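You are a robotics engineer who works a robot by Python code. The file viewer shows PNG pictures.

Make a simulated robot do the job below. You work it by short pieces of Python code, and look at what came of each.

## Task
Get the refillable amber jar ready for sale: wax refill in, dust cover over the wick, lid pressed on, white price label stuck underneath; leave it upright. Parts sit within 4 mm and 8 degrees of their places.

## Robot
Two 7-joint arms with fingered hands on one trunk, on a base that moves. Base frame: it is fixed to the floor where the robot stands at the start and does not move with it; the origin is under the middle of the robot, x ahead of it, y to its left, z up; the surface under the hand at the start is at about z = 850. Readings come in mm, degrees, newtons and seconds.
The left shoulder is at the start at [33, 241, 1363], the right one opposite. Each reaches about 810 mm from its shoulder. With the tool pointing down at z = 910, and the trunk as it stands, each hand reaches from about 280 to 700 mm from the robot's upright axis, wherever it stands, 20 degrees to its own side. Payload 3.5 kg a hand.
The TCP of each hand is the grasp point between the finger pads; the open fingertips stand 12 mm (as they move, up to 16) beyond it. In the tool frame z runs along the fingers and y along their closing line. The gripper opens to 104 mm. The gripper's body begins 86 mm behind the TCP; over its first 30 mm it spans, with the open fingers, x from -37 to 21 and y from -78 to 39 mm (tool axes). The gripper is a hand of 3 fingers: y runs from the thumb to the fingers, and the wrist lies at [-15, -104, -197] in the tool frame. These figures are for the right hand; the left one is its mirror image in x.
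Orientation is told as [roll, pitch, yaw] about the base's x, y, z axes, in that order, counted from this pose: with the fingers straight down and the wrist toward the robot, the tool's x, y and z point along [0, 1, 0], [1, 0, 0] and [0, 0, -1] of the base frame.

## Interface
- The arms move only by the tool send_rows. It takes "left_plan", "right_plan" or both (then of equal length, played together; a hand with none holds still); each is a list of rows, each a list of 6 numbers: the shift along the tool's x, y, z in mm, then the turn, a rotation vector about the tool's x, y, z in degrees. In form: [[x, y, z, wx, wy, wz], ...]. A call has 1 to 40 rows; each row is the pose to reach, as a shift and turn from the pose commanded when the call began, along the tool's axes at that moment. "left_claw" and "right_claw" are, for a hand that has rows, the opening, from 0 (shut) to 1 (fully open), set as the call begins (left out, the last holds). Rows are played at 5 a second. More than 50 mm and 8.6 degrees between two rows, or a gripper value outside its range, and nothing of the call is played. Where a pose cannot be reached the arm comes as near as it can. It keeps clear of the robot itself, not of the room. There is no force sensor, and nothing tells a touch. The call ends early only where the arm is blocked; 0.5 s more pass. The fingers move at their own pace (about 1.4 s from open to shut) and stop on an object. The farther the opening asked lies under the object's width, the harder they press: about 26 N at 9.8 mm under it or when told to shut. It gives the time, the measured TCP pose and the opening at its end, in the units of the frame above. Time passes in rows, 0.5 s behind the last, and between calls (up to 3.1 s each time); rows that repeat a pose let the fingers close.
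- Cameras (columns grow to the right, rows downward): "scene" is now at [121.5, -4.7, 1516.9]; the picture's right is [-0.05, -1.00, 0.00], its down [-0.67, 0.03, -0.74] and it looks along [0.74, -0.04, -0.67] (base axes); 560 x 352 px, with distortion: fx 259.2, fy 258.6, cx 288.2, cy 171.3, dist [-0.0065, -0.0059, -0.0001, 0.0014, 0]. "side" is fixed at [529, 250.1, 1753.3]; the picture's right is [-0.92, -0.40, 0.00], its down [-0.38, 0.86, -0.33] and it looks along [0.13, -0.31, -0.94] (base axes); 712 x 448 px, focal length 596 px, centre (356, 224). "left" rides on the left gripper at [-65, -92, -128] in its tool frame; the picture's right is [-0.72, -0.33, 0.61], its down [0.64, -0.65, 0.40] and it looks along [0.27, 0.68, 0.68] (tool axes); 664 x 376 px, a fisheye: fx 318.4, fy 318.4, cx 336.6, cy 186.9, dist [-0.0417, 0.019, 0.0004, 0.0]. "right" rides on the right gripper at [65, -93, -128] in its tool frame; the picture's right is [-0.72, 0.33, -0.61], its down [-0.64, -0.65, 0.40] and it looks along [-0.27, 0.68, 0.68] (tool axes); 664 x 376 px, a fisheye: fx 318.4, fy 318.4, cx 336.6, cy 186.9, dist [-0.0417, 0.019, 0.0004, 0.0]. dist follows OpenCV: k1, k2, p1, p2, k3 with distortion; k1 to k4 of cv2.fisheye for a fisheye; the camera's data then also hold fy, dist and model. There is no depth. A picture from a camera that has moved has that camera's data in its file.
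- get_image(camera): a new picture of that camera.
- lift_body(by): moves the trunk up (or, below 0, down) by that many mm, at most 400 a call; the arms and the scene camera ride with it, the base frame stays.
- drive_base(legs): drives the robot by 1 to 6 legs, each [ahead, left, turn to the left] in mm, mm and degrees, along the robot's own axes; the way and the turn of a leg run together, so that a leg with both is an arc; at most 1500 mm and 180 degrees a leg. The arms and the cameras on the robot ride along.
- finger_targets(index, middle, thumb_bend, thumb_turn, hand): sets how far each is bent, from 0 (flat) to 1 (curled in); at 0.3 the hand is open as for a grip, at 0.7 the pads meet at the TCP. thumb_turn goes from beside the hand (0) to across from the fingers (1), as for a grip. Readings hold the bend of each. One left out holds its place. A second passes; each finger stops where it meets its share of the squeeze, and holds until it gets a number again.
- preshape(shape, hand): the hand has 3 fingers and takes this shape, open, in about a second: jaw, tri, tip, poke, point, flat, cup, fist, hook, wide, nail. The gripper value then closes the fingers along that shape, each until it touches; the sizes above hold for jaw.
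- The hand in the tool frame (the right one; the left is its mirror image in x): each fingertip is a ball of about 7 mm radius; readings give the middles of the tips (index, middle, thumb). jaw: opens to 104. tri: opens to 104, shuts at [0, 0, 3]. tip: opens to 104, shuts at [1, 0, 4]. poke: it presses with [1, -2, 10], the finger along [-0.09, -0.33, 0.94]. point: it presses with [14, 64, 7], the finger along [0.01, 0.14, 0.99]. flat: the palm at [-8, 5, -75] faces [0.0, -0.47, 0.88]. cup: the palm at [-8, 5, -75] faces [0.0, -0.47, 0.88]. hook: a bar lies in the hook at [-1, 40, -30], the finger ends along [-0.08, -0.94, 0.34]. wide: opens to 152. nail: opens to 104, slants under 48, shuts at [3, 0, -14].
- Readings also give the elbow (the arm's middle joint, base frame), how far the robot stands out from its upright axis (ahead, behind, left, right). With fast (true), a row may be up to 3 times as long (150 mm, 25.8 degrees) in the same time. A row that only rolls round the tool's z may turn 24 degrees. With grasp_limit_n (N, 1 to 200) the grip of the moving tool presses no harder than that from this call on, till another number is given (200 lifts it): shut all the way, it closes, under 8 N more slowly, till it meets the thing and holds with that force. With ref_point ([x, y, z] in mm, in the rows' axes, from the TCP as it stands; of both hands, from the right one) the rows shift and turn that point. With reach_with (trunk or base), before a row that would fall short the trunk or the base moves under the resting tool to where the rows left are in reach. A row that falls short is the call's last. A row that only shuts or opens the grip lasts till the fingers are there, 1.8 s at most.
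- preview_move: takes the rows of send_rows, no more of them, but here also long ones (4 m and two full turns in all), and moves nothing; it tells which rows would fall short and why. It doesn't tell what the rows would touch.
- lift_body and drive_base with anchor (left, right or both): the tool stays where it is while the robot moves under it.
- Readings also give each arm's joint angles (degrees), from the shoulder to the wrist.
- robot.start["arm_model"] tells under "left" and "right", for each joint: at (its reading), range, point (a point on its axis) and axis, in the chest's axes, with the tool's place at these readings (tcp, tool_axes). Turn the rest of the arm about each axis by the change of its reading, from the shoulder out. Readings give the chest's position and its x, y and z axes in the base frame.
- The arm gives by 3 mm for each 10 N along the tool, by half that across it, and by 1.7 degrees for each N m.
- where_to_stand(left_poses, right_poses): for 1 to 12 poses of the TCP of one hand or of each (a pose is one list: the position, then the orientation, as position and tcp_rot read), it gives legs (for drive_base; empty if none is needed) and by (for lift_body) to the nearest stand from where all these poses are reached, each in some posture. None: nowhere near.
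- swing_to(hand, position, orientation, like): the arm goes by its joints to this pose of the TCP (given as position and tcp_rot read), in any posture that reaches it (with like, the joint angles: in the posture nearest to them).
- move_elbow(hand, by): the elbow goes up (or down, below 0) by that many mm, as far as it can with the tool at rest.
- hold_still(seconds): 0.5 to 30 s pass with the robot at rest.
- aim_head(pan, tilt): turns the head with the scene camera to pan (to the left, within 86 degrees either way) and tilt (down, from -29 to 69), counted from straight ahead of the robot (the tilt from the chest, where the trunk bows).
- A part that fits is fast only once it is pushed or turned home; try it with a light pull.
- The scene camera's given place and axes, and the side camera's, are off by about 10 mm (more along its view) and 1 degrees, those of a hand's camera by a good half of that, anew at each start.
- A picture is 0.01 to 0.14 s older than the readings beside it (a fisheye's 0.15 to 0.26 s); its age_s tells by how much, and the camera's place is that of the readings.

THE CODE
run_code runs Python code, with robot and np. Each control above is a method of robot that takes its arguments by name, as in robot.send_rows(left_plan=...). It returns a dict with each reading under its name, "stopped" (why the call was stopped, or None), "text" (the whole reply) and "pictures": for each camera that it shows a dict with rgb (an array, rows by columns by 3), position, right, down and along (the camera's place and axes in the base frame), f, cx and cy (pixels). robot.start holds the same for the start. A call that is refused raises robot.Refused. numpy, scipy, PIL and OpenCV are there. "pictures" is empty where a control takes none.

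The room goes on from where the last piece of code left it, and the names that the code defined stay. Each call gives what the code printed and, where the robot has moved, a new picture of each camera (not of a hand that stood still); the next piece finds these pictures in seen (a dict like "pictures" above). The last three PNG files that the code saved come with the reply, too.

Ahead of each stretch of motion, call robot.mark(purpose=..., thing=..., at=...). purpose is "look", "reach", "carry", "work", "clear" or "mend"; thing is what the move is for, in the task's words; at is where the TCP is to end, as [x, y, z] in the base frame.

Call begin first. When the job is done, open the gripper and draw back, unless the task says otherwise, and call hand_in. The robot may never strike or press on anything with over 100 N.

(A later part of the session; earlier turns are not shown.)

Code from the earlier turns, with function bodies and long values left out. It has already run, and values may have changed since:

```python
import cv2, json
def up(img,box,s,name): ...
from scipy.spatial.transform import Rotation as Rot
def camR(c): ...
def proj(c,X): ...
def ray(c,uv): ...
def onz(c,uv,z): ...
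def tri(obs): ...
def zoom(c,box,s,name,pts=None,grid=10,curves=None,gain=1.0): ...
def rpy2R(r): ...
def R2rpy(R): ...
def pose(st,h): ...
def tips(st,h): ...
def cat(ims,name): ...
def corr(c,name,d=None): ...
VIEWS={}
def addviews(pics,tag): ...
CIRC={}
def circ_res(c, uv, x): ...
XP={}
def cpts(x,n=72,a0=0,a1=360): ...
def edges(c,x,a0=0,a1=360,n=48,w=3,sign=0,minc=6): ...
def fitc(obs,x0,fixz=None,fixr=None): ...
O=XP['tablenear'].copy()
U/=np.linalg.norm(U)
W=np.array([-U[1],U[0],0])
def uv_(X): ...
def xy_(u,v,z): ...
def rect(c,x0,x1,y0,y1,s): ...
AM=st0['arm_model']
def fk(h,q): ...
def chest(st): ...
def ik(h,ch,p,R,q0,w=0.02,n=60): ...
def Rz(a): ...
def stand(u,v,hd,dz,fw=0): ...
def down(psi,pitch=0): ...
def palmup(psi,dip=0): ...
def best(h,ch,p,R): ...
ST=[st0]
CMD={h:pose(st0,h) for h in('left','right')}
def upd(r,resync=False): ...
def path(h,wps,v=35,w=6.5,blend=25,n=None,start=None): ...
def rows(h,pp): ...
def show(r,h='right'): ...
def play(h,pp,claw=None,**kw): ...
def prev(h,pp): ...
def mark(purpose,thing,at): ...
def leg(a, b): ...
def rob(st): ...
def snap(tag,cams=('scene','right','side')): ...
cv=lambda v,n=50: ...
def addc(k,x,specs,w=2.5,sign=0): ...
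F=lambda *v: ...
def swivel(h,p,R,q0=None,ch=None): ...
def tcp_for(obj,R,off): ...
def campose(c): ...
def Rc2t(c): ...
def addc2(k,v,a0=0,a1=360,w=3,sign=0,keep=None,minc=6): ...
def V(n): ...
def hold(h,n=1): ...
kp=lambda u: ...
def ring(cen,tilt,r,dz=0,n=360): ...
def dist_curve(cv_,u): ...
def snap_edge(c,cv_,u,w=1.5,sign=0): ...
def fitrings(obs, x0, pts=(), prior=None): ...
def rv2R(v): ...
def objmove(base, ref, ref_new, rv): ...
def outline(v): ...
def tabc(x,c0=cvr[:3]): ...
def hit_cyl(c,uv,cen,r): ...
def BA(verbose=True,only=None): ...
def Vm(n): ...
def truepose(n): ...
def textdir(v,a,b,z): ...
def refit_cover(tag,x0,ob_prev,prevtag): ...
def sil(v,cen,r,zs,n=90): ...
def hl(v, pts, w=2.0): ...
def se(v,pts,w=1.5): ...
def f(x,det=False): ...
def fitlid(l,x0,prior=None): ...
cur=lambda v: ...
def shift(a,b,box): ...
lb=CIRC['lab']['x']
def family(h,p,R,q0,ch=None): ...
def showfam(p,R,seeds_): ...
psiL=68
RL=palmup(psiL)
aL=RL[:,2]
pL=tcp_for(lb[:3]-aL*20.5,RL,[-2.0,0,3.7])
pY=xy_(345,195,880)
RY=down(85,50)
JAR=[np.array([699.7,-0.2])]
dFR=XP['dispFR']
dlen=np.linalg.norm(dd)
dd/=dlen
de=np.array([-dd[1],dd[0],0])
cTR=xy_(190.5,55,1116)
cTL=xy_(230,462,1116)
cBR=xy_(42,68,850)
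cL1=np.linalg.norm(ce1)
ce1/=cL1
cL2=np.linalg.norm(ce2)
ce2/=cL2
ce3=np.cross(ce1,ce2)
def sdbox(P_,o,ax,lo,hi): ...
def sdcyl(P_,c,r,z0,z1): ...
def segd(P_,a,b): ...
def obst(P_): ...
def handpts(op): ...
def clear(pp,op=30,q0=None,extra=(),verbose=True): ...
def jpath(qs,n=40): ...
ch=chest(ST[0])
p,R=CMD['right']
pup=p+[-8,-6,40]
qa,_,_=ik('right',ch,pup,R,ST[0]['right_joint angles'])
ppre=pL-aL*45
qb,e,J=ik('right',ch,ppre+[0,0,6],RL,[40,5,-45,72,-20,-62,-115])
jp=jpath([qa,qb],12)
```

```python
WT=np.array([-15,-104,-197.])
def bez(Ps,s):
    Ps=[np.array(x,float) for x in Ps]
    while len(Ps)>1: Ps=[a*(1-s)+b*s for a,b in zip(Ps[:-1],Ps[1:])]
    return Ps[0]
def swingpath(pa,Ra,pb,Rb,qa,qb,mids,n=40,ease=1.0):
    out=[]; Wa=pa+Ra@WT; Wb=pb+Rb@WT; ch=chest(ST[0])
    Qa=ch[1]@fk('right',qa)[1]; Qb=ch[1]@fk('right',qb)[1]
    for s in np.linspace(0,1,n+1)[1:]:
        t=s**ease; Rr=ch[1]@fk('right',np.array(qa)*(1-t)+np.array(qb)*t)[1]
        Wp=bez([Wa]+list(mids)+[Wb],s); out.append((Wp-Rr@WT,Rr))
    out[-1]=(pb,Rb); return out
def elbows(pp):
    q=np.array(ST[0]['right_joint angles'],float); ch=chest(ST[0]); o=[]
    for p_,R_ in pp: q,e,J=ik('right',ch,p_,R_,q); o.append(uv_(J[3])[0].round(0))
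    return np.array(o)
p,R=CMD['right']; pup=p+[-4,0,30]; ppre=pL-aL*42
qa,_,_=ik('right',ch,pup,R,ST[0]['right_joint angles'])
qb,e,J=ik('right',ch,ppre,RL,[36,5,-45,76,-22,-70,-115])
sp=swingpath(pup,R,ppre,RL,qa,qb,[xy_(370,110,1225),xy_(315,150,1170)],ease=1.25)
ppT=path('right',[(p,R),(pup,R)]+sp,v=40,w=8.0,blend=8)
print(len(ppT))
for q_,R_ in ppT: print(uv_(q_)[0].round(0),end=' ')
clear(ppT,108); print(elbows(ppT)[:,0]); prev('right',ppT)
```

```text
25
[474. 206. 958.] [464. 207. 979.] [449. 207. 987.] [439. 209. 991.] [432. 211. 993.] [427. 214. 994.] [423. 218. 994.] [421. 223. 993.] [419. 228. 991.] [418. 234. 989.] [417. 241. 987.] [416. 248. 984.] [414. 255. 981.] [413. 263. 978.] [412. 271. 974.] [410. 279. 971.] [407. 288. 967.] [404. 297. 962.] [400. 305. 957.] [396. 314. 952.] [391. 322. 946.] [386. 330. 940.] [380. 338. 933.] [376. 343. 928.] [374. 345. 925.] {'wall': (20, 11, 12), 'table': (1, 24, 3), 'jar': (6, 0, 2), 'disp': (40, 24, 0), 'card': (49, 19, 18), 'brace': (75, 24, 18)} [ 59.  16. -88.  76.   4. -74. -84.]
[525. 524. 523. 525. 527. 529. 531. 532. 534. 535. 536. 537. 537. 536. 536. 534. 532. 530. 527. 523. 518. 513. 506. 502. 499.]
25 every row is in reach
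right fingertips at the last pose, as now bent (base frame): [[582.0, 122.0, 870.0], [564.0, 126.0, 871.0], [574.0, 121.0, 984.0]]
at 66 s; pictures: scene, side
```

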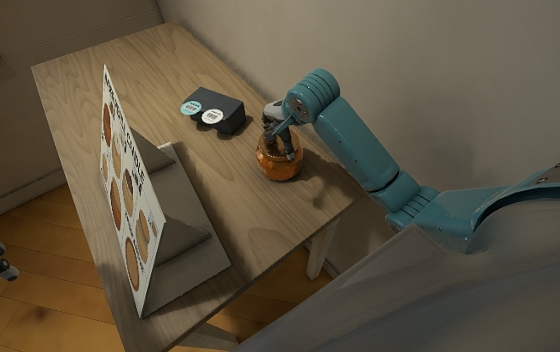

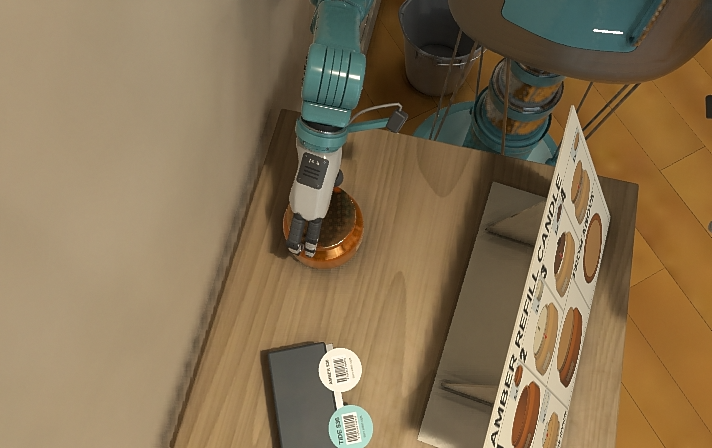

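```python
p,R=CMD['right']
mark('clear','lid',pup)
r=play('right',[(p,R),(p,R)]+path('right',[(pup,R)],v=20),claw=0.72,grasp_limit_n=20)
ppT=path('right',sp,v=40,w=8.0,blend=8)
w_,_=clear(ppT[6:],30)
rr=prev('right',ppT)
if 'fall short' not in rr['text'] and r['stopped'] is None:
    mark('reach','white price label',ppre); r=play('right',ppT,claw=0.18); print(r['stands out'])
```

```text
t 68.2 stopped None | right [695.9   0.9 975.2] uv [471.49 206.67 975.2 ] rot [0.2, 0.1, 92.5] w 110.0 err [0.1  0.36 0.2 ] [-0.11  0.2   0.14]
   q [22.3, 19.0, -9.6, 116.4, 13.1, -94.2, 18.8] elbow [ 524. -126. 1018.] tips [[6.4, 60.5, 0.3], [-11.2, 62.0, 2.0], [-0.1, -61.1, 0.3]] bend [0.3, 0.29, 0.37, 0.97] chest [487.5, -481.2, 1283.3]
{'wall': (19, 5, 12), 'table': (24, 17, 3), 'jar': (38, 0, 0), 'disp': (40, 17, 0), 'card': (49, 12, 18), 'brace': (75, 17, 18)} [ 60.  16. -88.  76.   4. -74. -84.]
24 every row is in reach
right fingertips at the last pose, as now bent (base frame): [[580.0, 119.0, 864.0], [564.0, 124.0, 863.0], [574.0, 120.0, 987.0]]
t 73.5 stopped None | right [574.8 119.2 924. ] uv [373.64 344.82 924.  ] rot [-24.1, 89.8, -125.6] w 26.7 err [ 0.12 -0.45 -1.09] [-0.16  0.12  0.14]
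   q [59.1, 16.1, -86.6, 76.3, 3.4, -73.5, -84.8] elbow [ 501.    6. 1113.] tips [[6.7, 19.8, 3.8], [-10.6, 21.4, 3.3], [0.0, -20.8, 2.5]] bend [0.6, 0.6, 0.6, 1.0] chest [487.5, -481.2, 1283.3]
[636.0, 240.0, 347.0, 362.0]
at 73 s; pictures: scene, right, side
```

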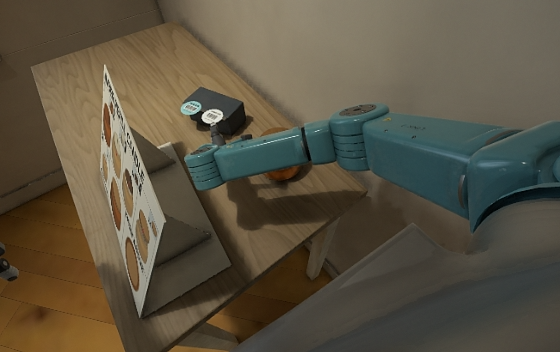

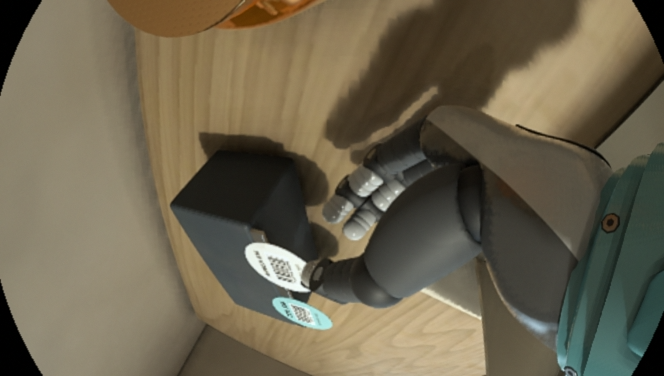

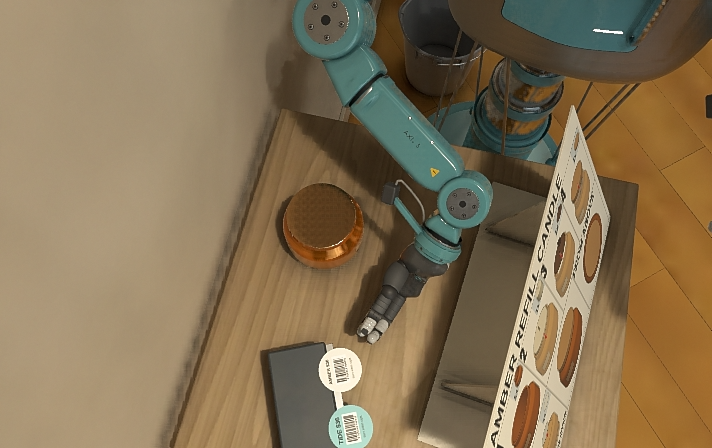

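```python
snap('27'); c=V('right27'); p27,R27=campose(VIEWS['right27'][1]); print(p27,CMD['right'][0])
u=edges(c,lb,n=72,w=5,sign=-1); u=u[u[:,0]<298]
x1,e=fitc([(c,u)],lb,fixr=lb[3]); x2,e2=fitc([(c,u)],lb,fixz=lb[2]); print(x1,e,x2,lb)
print('in tool',R27.T@(x1[:3]-p27),R27.T@(x2[:3]-p27),R27.T@(lb[:3]-p27))
tp=p27+np.array(ST[0]['right_fingertips'])@R27.T
zoom(c,(230,170,400,340),6,'a.png',curves=[proj(c,cpts(lb,60))],pts=proj(c,tp),gain=1.2)
cat([zoom(V('side27'),(310,290,410,400),7,None,pts=proj(V('side27'),tp),gain=1.2),zoom(V('side27'),(275,175,375,275),8,None,gain=1.3,grid=5,curves=[proj(V('side27'),cpts([699.7,-.2,942,50.07],50))])],'b.png')
```

```text
[575.12 120.74 925.65] [574.68 119.65 925.09]
[584.6  185.   925.64  29.26] 0.16047073459679778 [584.45 186.17 925.09  29.43] [586.07 184.9  925.09  29.26]
in tool [-3.36 -0.11 64.87] [-3.74  0.44 65.99] [-1.89  0.44 65.06]
at 73 s; pictures: a.png, b.png
```

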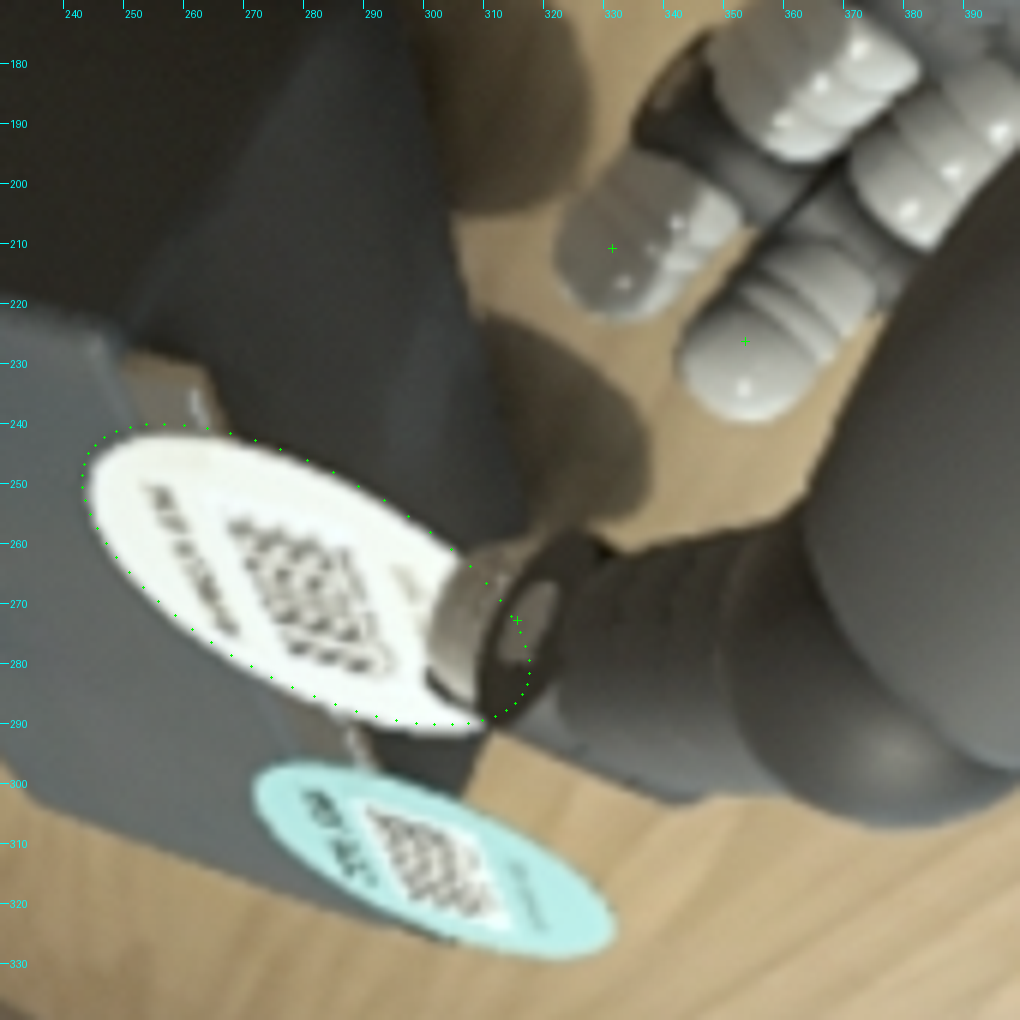

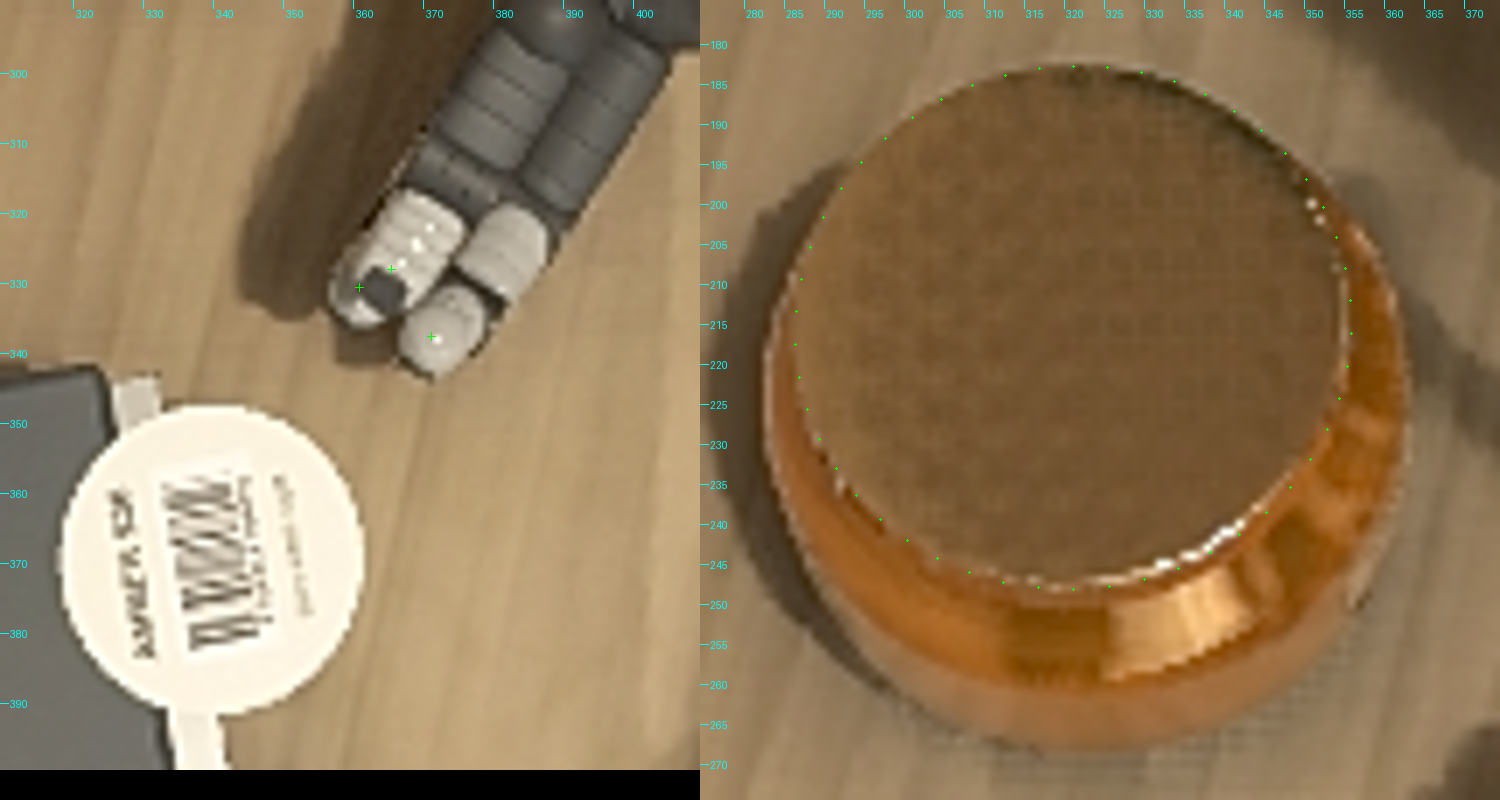

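```python
p,R=CMD['right']; pg=p+R@[-0.8,0.4,41]
mark('reach','white price label',pg)
r=play('right',path('right',[(pg,R)],v=13))
r=play('right',hold('right',1),claw=0.0,grasp_limit_n=12)
snap('28')
zoom(V('right28'),(230,170,400,340),6,'a.png',gain=1.2)
zoom(V('side28'),(300,310,400,420),8,'b.png',gain=1.2,curves=[proj(V('side28'),cpts(lb,40))])
```

```text
t 75.1 stopped None | right [582.1 160.1 923.7] uv [388.17 383.74 923.7 ] rot [-35.8, 89.8, -137.3] w 26.7 err [-0.07  0.13 -0.99] [-0.14  0.15  0.14]
   q [61.1, 12.9, -85.3, 64.5, 5.6, -65.2, -87.8] elbow [ 486.   15. 1120.] tips [[6.7, 19.8, 3.8], [-10.6, 21.4, 3.3], [0.0, -20.8, 2.5]] bend [0.6, 0.6, 0.6, 1.0] chest [487.5, -481.2, 1283.3]
t 76.7 stopped None | right [581.7 159.9 924. ] uv [387.74 383.62 924.  ] rot [-27.9, 89.6, -129.4] w 0.0 err [-0.47 -0.07 -0.69] [-0.31  0.25  0.14]
   q [61.1, 12.9, -85.3, 64.6, 5.6, -65.4, -87.9] elbow [ 484.   14. 1120.] tips [[4.7, 0.7, 3.9], [-10.6, 6.1, 3.5], [0.0, -8.3, 2.8]] bend [0.7, 0.7, 0.7, 1.0] chest [487.6, -481.1, 1283.3]
at 77 s; pictures: scene, right, side, a.png, b.png
```

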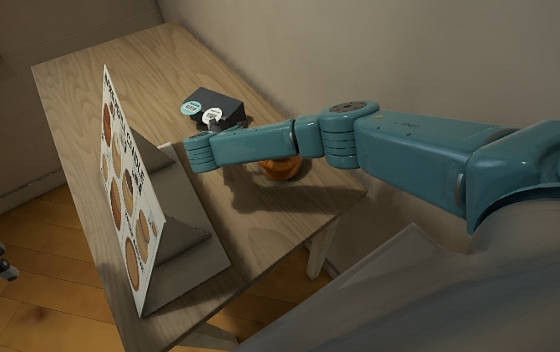

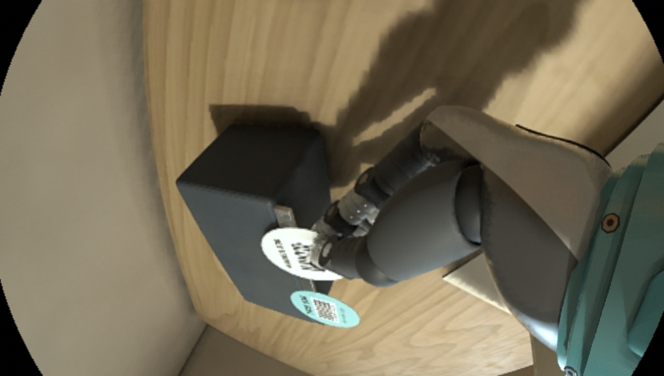

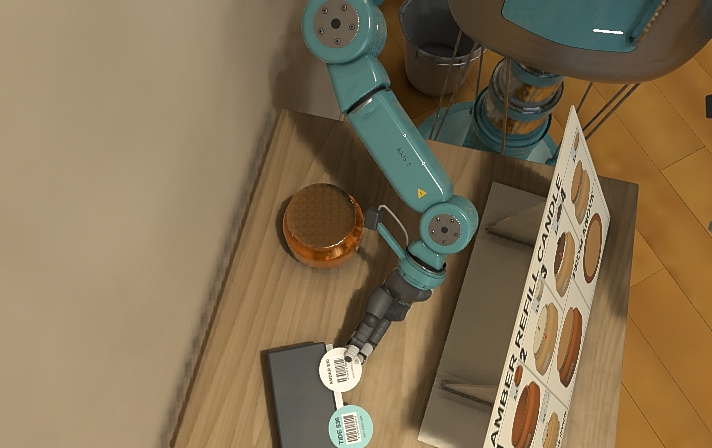

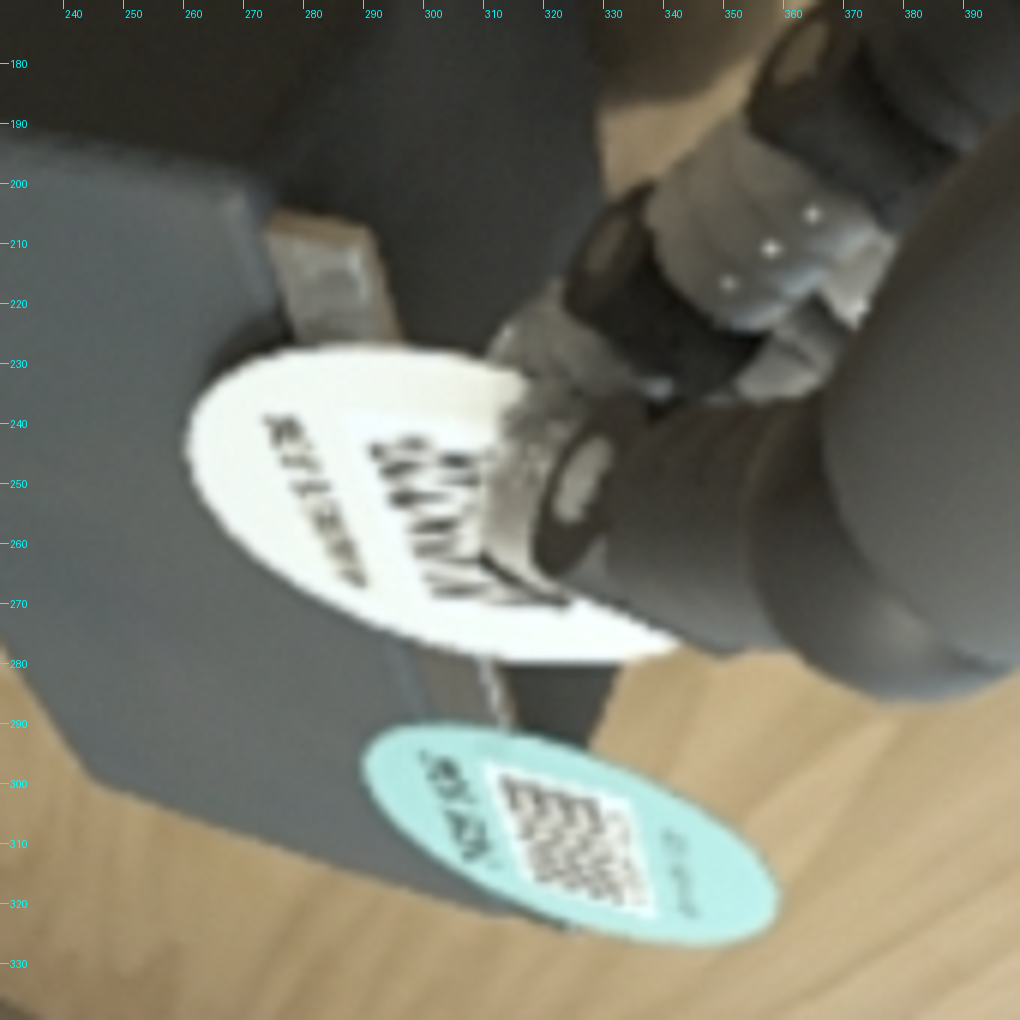

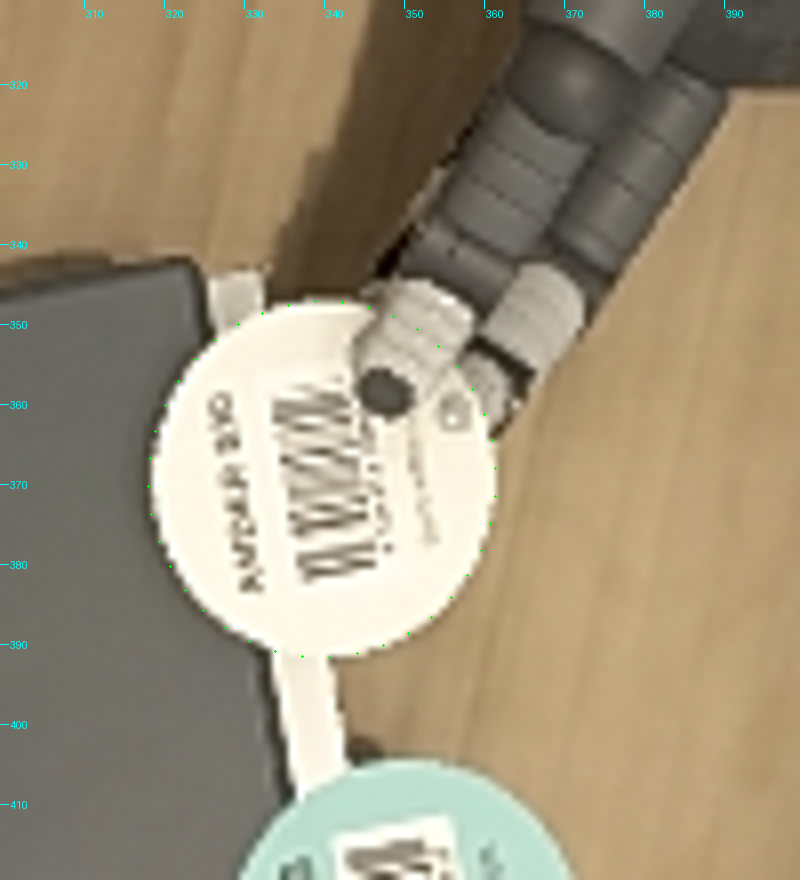

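```python
p,R=CMD['right']; back=-(aL*0.6+dd*0.4); back/=np.linalg.norm(back)
pp=path('right',[(p+back*8+[0,0,7],R),(p+back*14-aL*30+[0,0,32],R)],v=10,blend=8)
clear(pp,5)
mark('carry','white price label',pp[-1][0]); r=play('right',pp)
snap('29')
zoom(V('right29'),(230,170,400,340),6,'a.png',gain=1.2)
zoom(V('side29'),(300,280,420,420),7,'b.png',gain=1.2)
```

```text
{'wall': (53, 7, 12), 'table': (33, 0, 6), 'jar': (58, 0, 10), 'disp': (12, 0, 0), 'card': (40, 7, 18), 'brace': (83, 7, 18)} [ 61.  17. -85.  81.   5. -78. -87.]
t 78.6 stopped None | right [567.8 119.8 956.3] uv [366.86 346.67 956.3 ] rot [-28.5, 89.6, -130.0] w 0.0 err [-1.57  1.48 -0.39] [-0.31  0.26  0.14]
   q [61.8, 16.8, -86.1, 80.4, 6.2, -77.2, -86.3] elbow [ 503.   11. 1127.] tips [[6.3, 0.7, 3.2], [-11.1, 5.2, 4.2], [-1.5, -7.2, 3.6]] bend [0.7, 0.71, 0.7, 1.0] chest [488.1, -482.9, 1285.7]
at 79 s; pictures: scene, right, side, a.png, b.png
```

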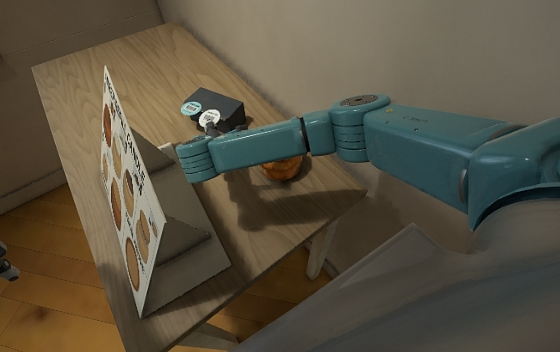

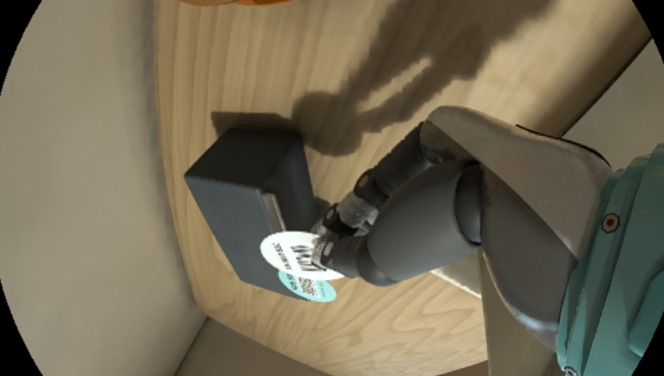

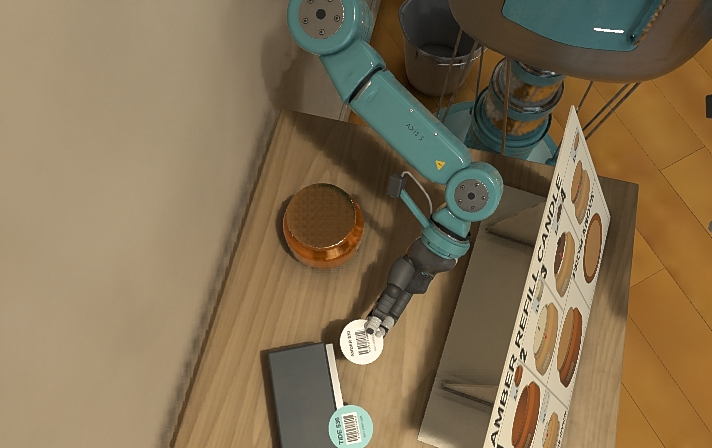

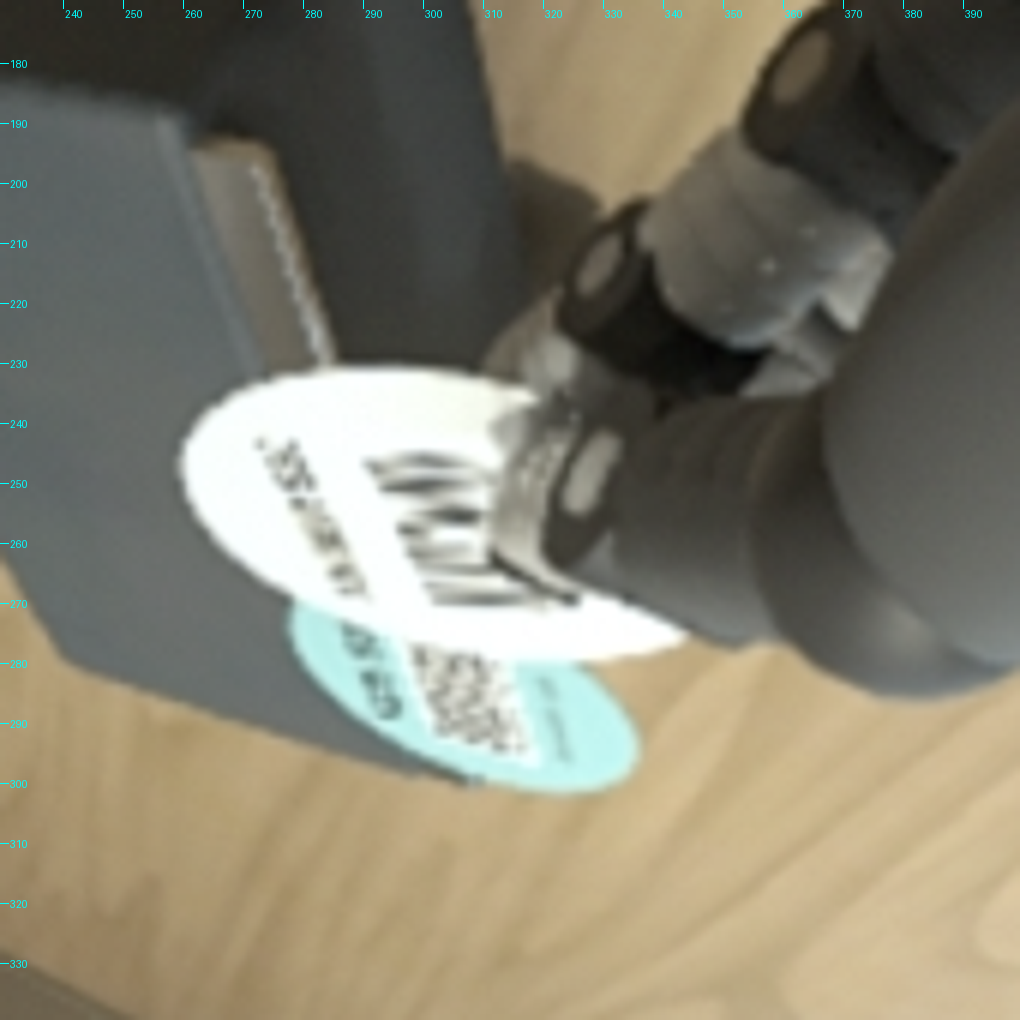

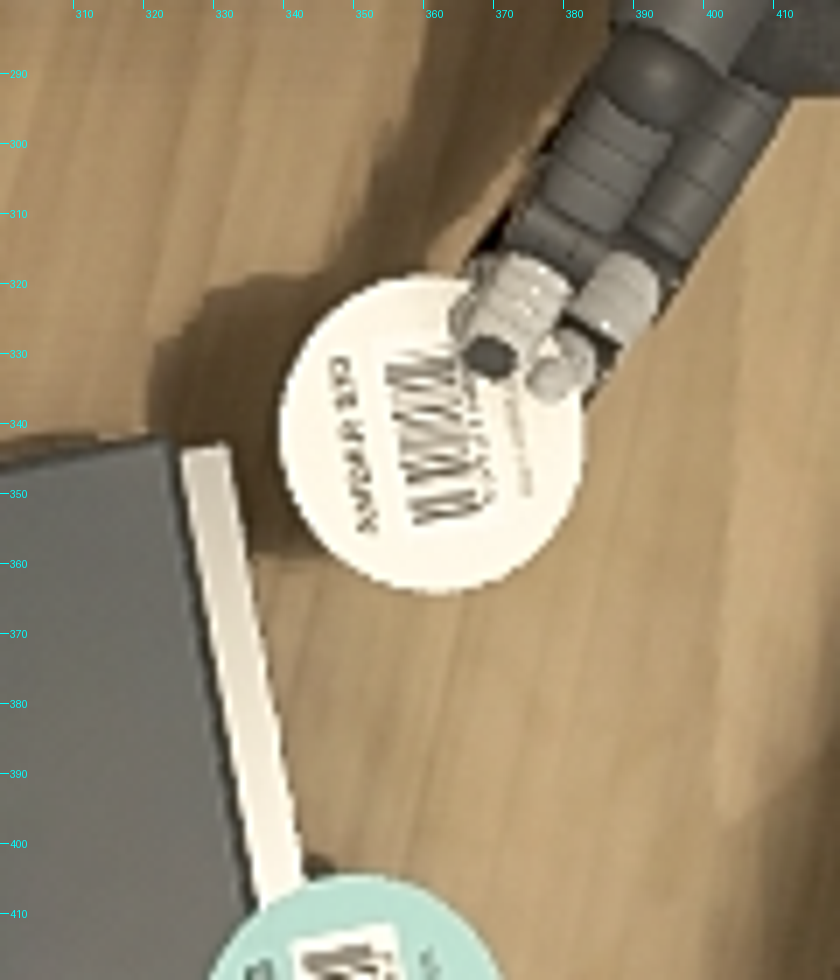

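```python
p29,R29=campose(VIEWS['right29'][1])
ob=[('right29',29.3,0,se('right29',[(259.5,247),(262,239),(270,233),(283,230.2),(297,230.4),(309,232.7),(262,256),(270,264),(283,271),(298,276.3),(315,279.2),(331,279.2),(341,277)])),
('side29',29.3,0,se('side29',[(339.3,341),(341.5,331),(348,323),(356,319),(341.5,351),(348,359.5),(357,363.6),(366,363.7),(375,359.5),(381,351.5),(383.2,343)]))]
x,e,sd=fitrings(ob,[571,143,957,.1,.1]); print(x,e,sd)
Rt=rv2R([x[3],x[4],0]); labc=R29.T@(x[:3]-p29); labn=R29.T@(Rt@[0,0,-1.]); print('centre',labc,'sticky normal in tool',labn)
labring=(ring(x[:3],x[3:],29.3,0,36)-p29)@R29
def laypose(u,v,psi,phi,gap=1.0,roll=0):
    R=down(psi,90-phi)@Rz(roll); low=(labring@R.T)[:,2].min(); p=xy_(u,v,849.8+gap-low); return p,R
for phi in(35,40):
  for roll in(0,8,15):
    pY,RY=laypose(345,185,82,phi,roll=roll); n_=RY@labn
    print(phi,roll,pY.round(0),'normal',n_,'tilt',np.degrees(np.arccos(n_[2])).round(0)); clear([(pY,RY)],30,q0=[-5,15,-35,100,-85,-35,95])
```

```text
[573.23 143.3  959.01   1.82 -12.25] 0.3887735067019704 [0.17 0.32 0.21 0.39 0.47]
centre [-1.6  -3.21 25.29] sticky normal in tool [0.2  0.98 0.08]
35 0 [575. -43. 887.] normal [-0.23  0.61  0.75] tilt 41.0
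{'wall': (85, 0, 12), 'table': (9, 0, 10), 'jar': (49, 0, 1), 'disp': (177, 0, 1), 'card': (145, 0, 10), 'brace': (57, 0, 10)} [ -6.  13. -36.  97. -99. -42. 106.]
35 8 [575. -43. 887.] normal [-0.09  0.63  0.77] tilt 40.0
{'wall': (103, 0, 12), 'table': (9, 0, 2), 'jar': (46, 0, 4), 'disp': (178, 0, 1), 'card': (131, 0, 10), 'brace': (48, 0, 10)} [  -6.   10.  -35.   95. -100.  -45.  111.]
35 15 [575. -43. 887.] normal [0.03 0.64 0.77] tilt 40.0
{'wall': (118, 0, 12), 'table': (9, 0, 2), 'jar': (42, 0, 4), 'disp': (178, 0, 1), 'card': (118, 0, 10), 'brace': (40, 0, 10)} [ -6.   7. -35.  94. -99. -48. 115.]
40 0 [575. -43. 890.] normal [-0.23  0.68  0.7 ] tilt 46.0
{'wall': (87, 0, 12), 'table': (13, 0, 2), 'jar': (49, 0, 1), 'disp': (176, 0, 1), 'card': (137, 0, 10), 'brace': (60, 0, 10)} [ -7.  13. -35. 102. -86. -39.  93.]
40 8 [575. -43. 890.] normal [-0.1   0.7   0.71] tilt 45.0
{'wall': (105, 0, 12), 'table': (13, 0, 2), 'jar': (46, 0, 4), 'disp': (177, 0, 1), 'card': (122, 0, 10), 'brace': (50, 0, 10)} [ -7.   9. -34. 100. -88. -43.  99.]
40 15 [575. -43. 890.] normal [0.03 0.7  0.71] tilt 45.0
{'wall': (121, 0, 12), 'table': (14, 0, 2), 'jar': (41, 0, 4), 'disp': (177, 0, 1), 'card': (111, 0, 10), 'brace': (42, 0, 10)} [ -7.   6. -33.  99. -89. -46. 103.]
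at 79 s; pictures: none, as the robot has not moved
```

```python
pY,RY=laypose(343,190,82,38,roll=12); ph=pY+[0,0,14]
qa=np.array(ST[0]['right_joint angles'],float); ch=chest(ST[0])
qb,e,J=ik('right',ch,ph,RY,[-5,18,-42,100,-85,-48,100]); print(qb,e)
p,R=CMD['right']
best_=None
for m1 in([xy_(330,150,1190),xy_(350,10,1110)],[xy_(335,130,1230),xy_(360,0,1150)],[xy_(320,130,1200),xy_(330,-10,1120)]):
    sp=swingpath(p,R,ph,RY,qa,qb,m1,n=50)
    ppF=path('right',sp,v=40,w=8.0,blend=8); print(len(ppF))
    w_,qe=clear(ppF,5,extra=[(labc,30)]); print(elbows(ppF)[:,0])
    print([uv_(q_)[0].round(0).tolist() for q_,R_ in ppF[::3]])
```

```text
[ -2.5   12.62 -40.57 100.12 -85.35 -51.61 102.21] 0.043415890154851894
26
{'wall': (8, 11, 13), 'table': (5, 25, 12), 'jar': (17, 21, 12), 'disp': (27, 0, 12), 'card': (39, 1, 19), 'brace': (43, 25, 10)} [ -0.  15. -44. 100. -83. -55. 103.]
[506. 512. 520. 526. 532. 537. 541. 544. 546. 548. 549. 549. 549. 547. 545. 542. 538. 533. 527. 520. 513. 504. 495. 486. 481. 479.]
[[369.0, 345.0, 961.0], [377.0, 339.0, 995.0], [384.0, 324.0, 1017.0], [388.0, 303.0, 1025.0], [387.0, 280.0, 1021.0], [382.0, 255.0, 1007.0], [375.0, 230.0, 984.0], [362.0, 207.0, 950.0], [346.0, 192.0, 909.0]]
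26
{'wall': (-1, 11, 13), 'table': (5, 25, 12), 'jar': (19, 20, 12), 'disp': (28, 0, 12), 'card': (38, 1, 19), 'brace': (43, 25, 10)} [ -0.  15. -44. 100. -83. -55. 103.]
[507. 515. 524. 532. 539. 545. 549. 553. 555. 557. 558. 558. 558. 556. 554. 551. 547. 542. 536. 529. 520. 511. 500. 489. 482. 479.]
[[369.0, 344.0, 963.0], [379.0, 333.0, 1007.0], [387.0, 315.0, 1038.0], [392.0, 292.0, 1052.0], [392.0, 268.0, 1050.0], [388.0, 244.0, 1036.0], [380.0, 222.0, 1009.0], [366.0, 203.0, 966.0], [346.0, 191.0, 911.0]]
26
{'wall': (11, 11, 13), 'table': (5, 25, 12), 'jar': (24, 21, 12), 'disp': (28, 0, 12), 'card': (37, 1, 19), 'brace': (43, 25, 10)} [  1.  16. -46. 100. -82. -57. 103.]
[506. 512. 520. 527. 532. 537. 540. 543. 545. 546. 546. 546. 545. 543. 541. 538. 535. 531. 526. 521. 515. 508. 501. 494. 489. 487.]
[[368.0, 344.0, 962.0], [374.0, 333.0, 998.0], [378.0, 313.0, 1022.0], [378.0, 290.0, 1031.0], [376.0, 265.0, 1028.0], [371.0, 240.0, 1014.0], [364.0, 217.0, 990.0], [355.0, 200.0, 954.0], [345.0, 190.0, 910.0]]
at 79 s; pictures: none, as the robot has not moved
```

```python
import itertools
res_=[]
for m1,m2,ease in itertools.product([(310,190,1130),(300,160,1160),(320,200,1170)],[(300,30,1060),(300,90,1080),(290,-20,1060)],[0.8,1.0,1.3]):
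    sp=swingpath(p,R,ph,RY,qa,qb,[xy_(*m1),xy_(*m2)],n=24,ease=ease)
    w_,qe=clear(sp[:-2],5,extra=[(labc,30)],verbose=False)
    res_.append((min(v[0] for v in w_.values()),m1,m2,ease,{k:v[0] for k,v in w_.items()}))
for r_ in sorted(res_,key=lambda t:-t[0])[:8]: print(r_)
```

```text
(26, (300, 160, 1160), (300, 90, 1080), 0.8, {'wall': 45, 'table': 27, 'jar': 39, 'disp': 34, 'card': 35, 'brace': 26})
(26, (320, 200, 1170), (300, 90, 1080), 0.8, {'wall': 45, 'table': 27, 'jar': 39, 'disp': 32, 'card': 37, 'brace': 26})
(25, (310, 190, 1130), (300, 90, 1080), 0.8, {'wall': 49, 'table': 27, 'jar': 39, 'disp': 30, 'card': 39, 'brace': 25})
(25, (300, 160, 1160), (300, 90, 1080), 1.0, {'wall': 38, 'table': 25, 'jar': 38, 'disp': 33, 'card': 35, 'brace': 26})
(25, (320, 200, 1170), (300, 90, 1080), 1.0, {'wall': 39, 'table': 25, 'jar': 38, 'disp': 31, 'card': 37, 'brace': 26})
(24, (310, 190, 1130), (300, 90, 1080), 1.0, {'wall': 43, 'table': 24, 'jar': 38, 'disp': 29, 'card': 39, 'brace': 25})
(23, (300, 160, 1160), (300, 30, 1060), 0.8, {'wall': 42, 'table': 23, 'jar': 37, 'disp': 34, 'card': 35, 'brace': 34})
(23, (300, 160, 1160), (290, -20, 1060), 0.8, {'wall': 40, 'table': 23, 'jar': 37, 'disp': 34, 'card': 35, 'brace': 44})
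at 79 s; pictures: none, as the robot has not moved
```

```python
sp=swingpath(p,R,ph,RY,qa,qb,[xy_(305,175,1150),xy_(298,25,1065)],n=50,ease=0.85)
ppF=path('right',sp,v=40,w=8.0,blend=8); w_,qe=clear(ppF,5,extra=[(labc,30)]); print(elbows(ppF)[:,0])
rr=prev('right',ppF)
if 'fall short' not in rr['text']:
    mark('carry','white price label',ph); r=play('right',ppF)
    snap('30')
    zoom(V('right30'),(200,150,420,376),5,'a.png',gain=1.2)
    cat([zoom(V('side30'),(360,150,500,300),6,None,gain=1.2),zoom(V('scene30'),(205,150,305,260),8,None,gain=1.2)],'b.png')
```

```text
{'wall': (41, 9, 13), 'table': (5, 25, 12), 'jar': (36, 21, 12), 'disp': (26, 0, 12), 'card': (37, 4, 19), 'brace': (35, 21, 10)} [  0.  15. -44. 100. -83. -55. 103.]
[504. 505. 507. 509. 511. 513. 514. 515. 515. 516. 515. 514. 513. 511. 509. 507. 504. 500. 497. 493. 490. 486. 483. 481. 481. 481.]
26 right hand would fall short: row 25, 26 (row 25: joint 6, 7 at its end (1 is at the shoulder); short by 3.0 mm and 60.0 degrees; another posture of the arm reaches the last pose; with reach_with the robot looks for a place from which the rows are in reach)
right fingertips at the last pose, as now bent (base frame): [[566.0, -35.0, 903.0], [583.0, -33.0, 902.0], [571.0, -41.0, 895.0]]
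at 79 s; pictures: scene, side
```

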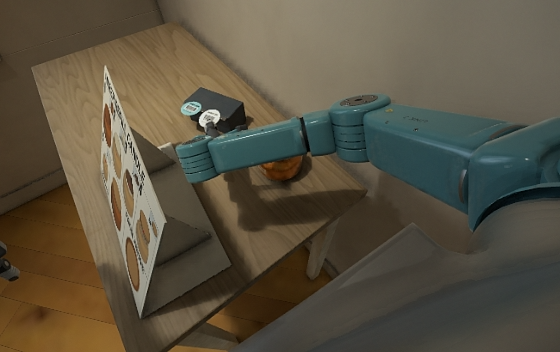

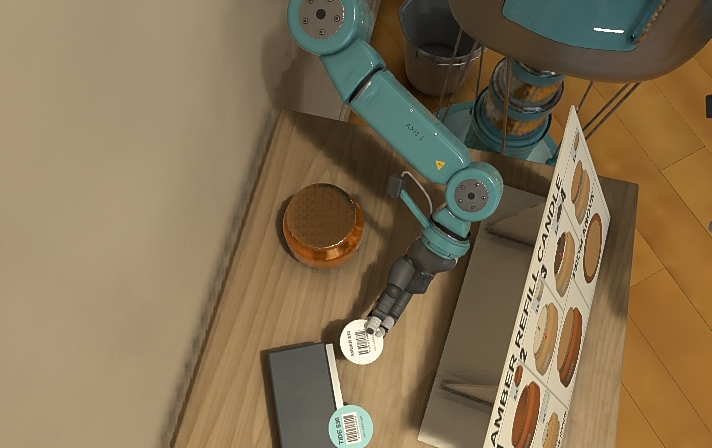

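```python
print(np.array(rows('right',ppF))[-5:])
def rows(h,pp):
    p0,Ra=CMD[h]; out=[]; last=np.zeros(3)
    for p,R in pp:
        rv=Rot.from_matrix(Ra.T@R).as_rotvec(degrees=True); n=np.linalg.norm(rv)
        if n>90:
            alt=rv*(1-360/n)
            if np.linalg.norm(alt-last)<np.linalg.norm(rv-last): rv=alt
        last=rv; out.append([float(x) for x in np.concatenate([Ra.T@(p-p0),rv]).round(3)])
    return out
print(np.array(rows('right',ppF))[-5:]); rr=prev('right',ppF)
```

```text
[[  23.92   15.71 -125.47   -7.41   59.2   152.59]
 [  27.44   26.91 -135.47   -9.48   60.58  160.19]
 [  31.09   39.54 -144.8   -12.01   61.64  167.79]
 [  33.53   48.86 -150.45   13.37  -59.32 -164.94]
 [  34.73   53.79 -153.06   14.03  -57.87 -162.72]]
[[  23.92   15.71 -125.47   -7.41   59.2   152.59]
 [  27.44   26.91 -135.47   -9.48   60.58  160.19]
 [  31.09   39.54 -144.8   -12.01   61.64  167.79]
 [  33.53   48.86 -150.45  -14.01   62.16  172.84]
 [  34.73   53.79 -153.06  -15.12   62.36  175.35]]
26 every row is in reach
right fingertips at the last pose, as now bent (base frame): [[566.0, -35.0, 903.0], [583.0, -33.0, 902.0], [571.0, -41.0, 895.0]]
at 79 s; pictures: scene, side
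```

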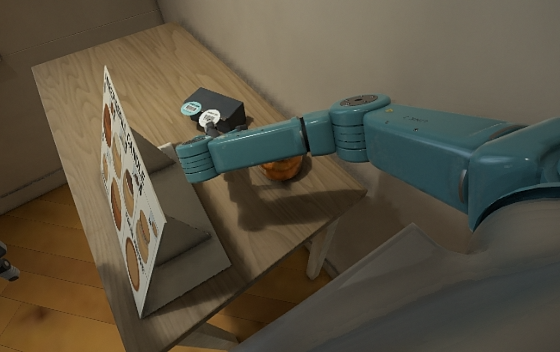

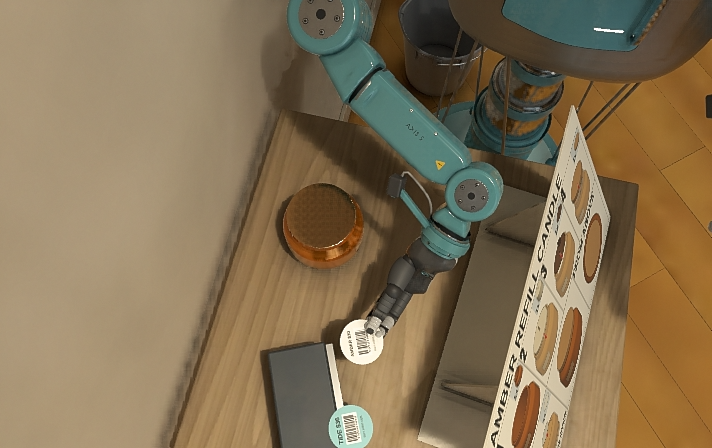

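```python
rw=np.array([[0]*6]+rows('right',ppF)); print(np.linalg.norm(np.diff(rw[:,3:],axis=0),axis=1).round(1))
if np.linalg.norm(np.diff(rw[:,3:],axis=0),axis=1).max()>8.5:
    ppF=path('right',sp,v=40,w=7.0,blend=8); rw=np.array([[0]*6]+rows('right',ppF)); print(np.linalg.norm(np.diff(rw[:,3:],axis=0),axis=1).round(1)); rr=prev('right',ppF)
if 'fall short' not in rr['text']:
    mark('carry','white price label',ph); r=play('right',ppF)
    snap('30')
    zoom(V('right30'),(200,150,420,376),5,'a.png',gain=1.2)
    cat([zoom(V('side30'),(360,150,500,300),6,None,gain=1.2),zoom(V('scene30'),(205,150,305,260),8,None,gain=1.2)],'b.png')
```

```text
[2.6 5.2 7.8 7.8 7.8 7.8 7.8 7.8 7.8 7.8 7.8 7.8 7.8 7.8 7.8 7.8 7.8 7.8 7.9 7.9 7.9 7.9 8.  8.1 5.5 2.8]
t 84.4 stopped None | right [570.8 -36.6 901.2] uv [341.69 192.28 901.2 ] rot [14.8, -50.5, 73.6] w 0.0 err [-1.7   2.01 -1.69] [ 0.05 -0.08  0.21]
   q [0.2, 15.2, -44.4, 99.9, -82.7, -55.2, 102.8] elbow [ 481. -237.  988.] tips [[6.6, 1.5, 4.6], [-10.8, 5.0, 3.1], [0.8, -7.8, 2.7]] bend [0.7, 0.71, 0.7, 1.0] chest [488.1, -482.7, 1285.2]
at 84 s; pictures: scene, right, side, a.png, b.png
```

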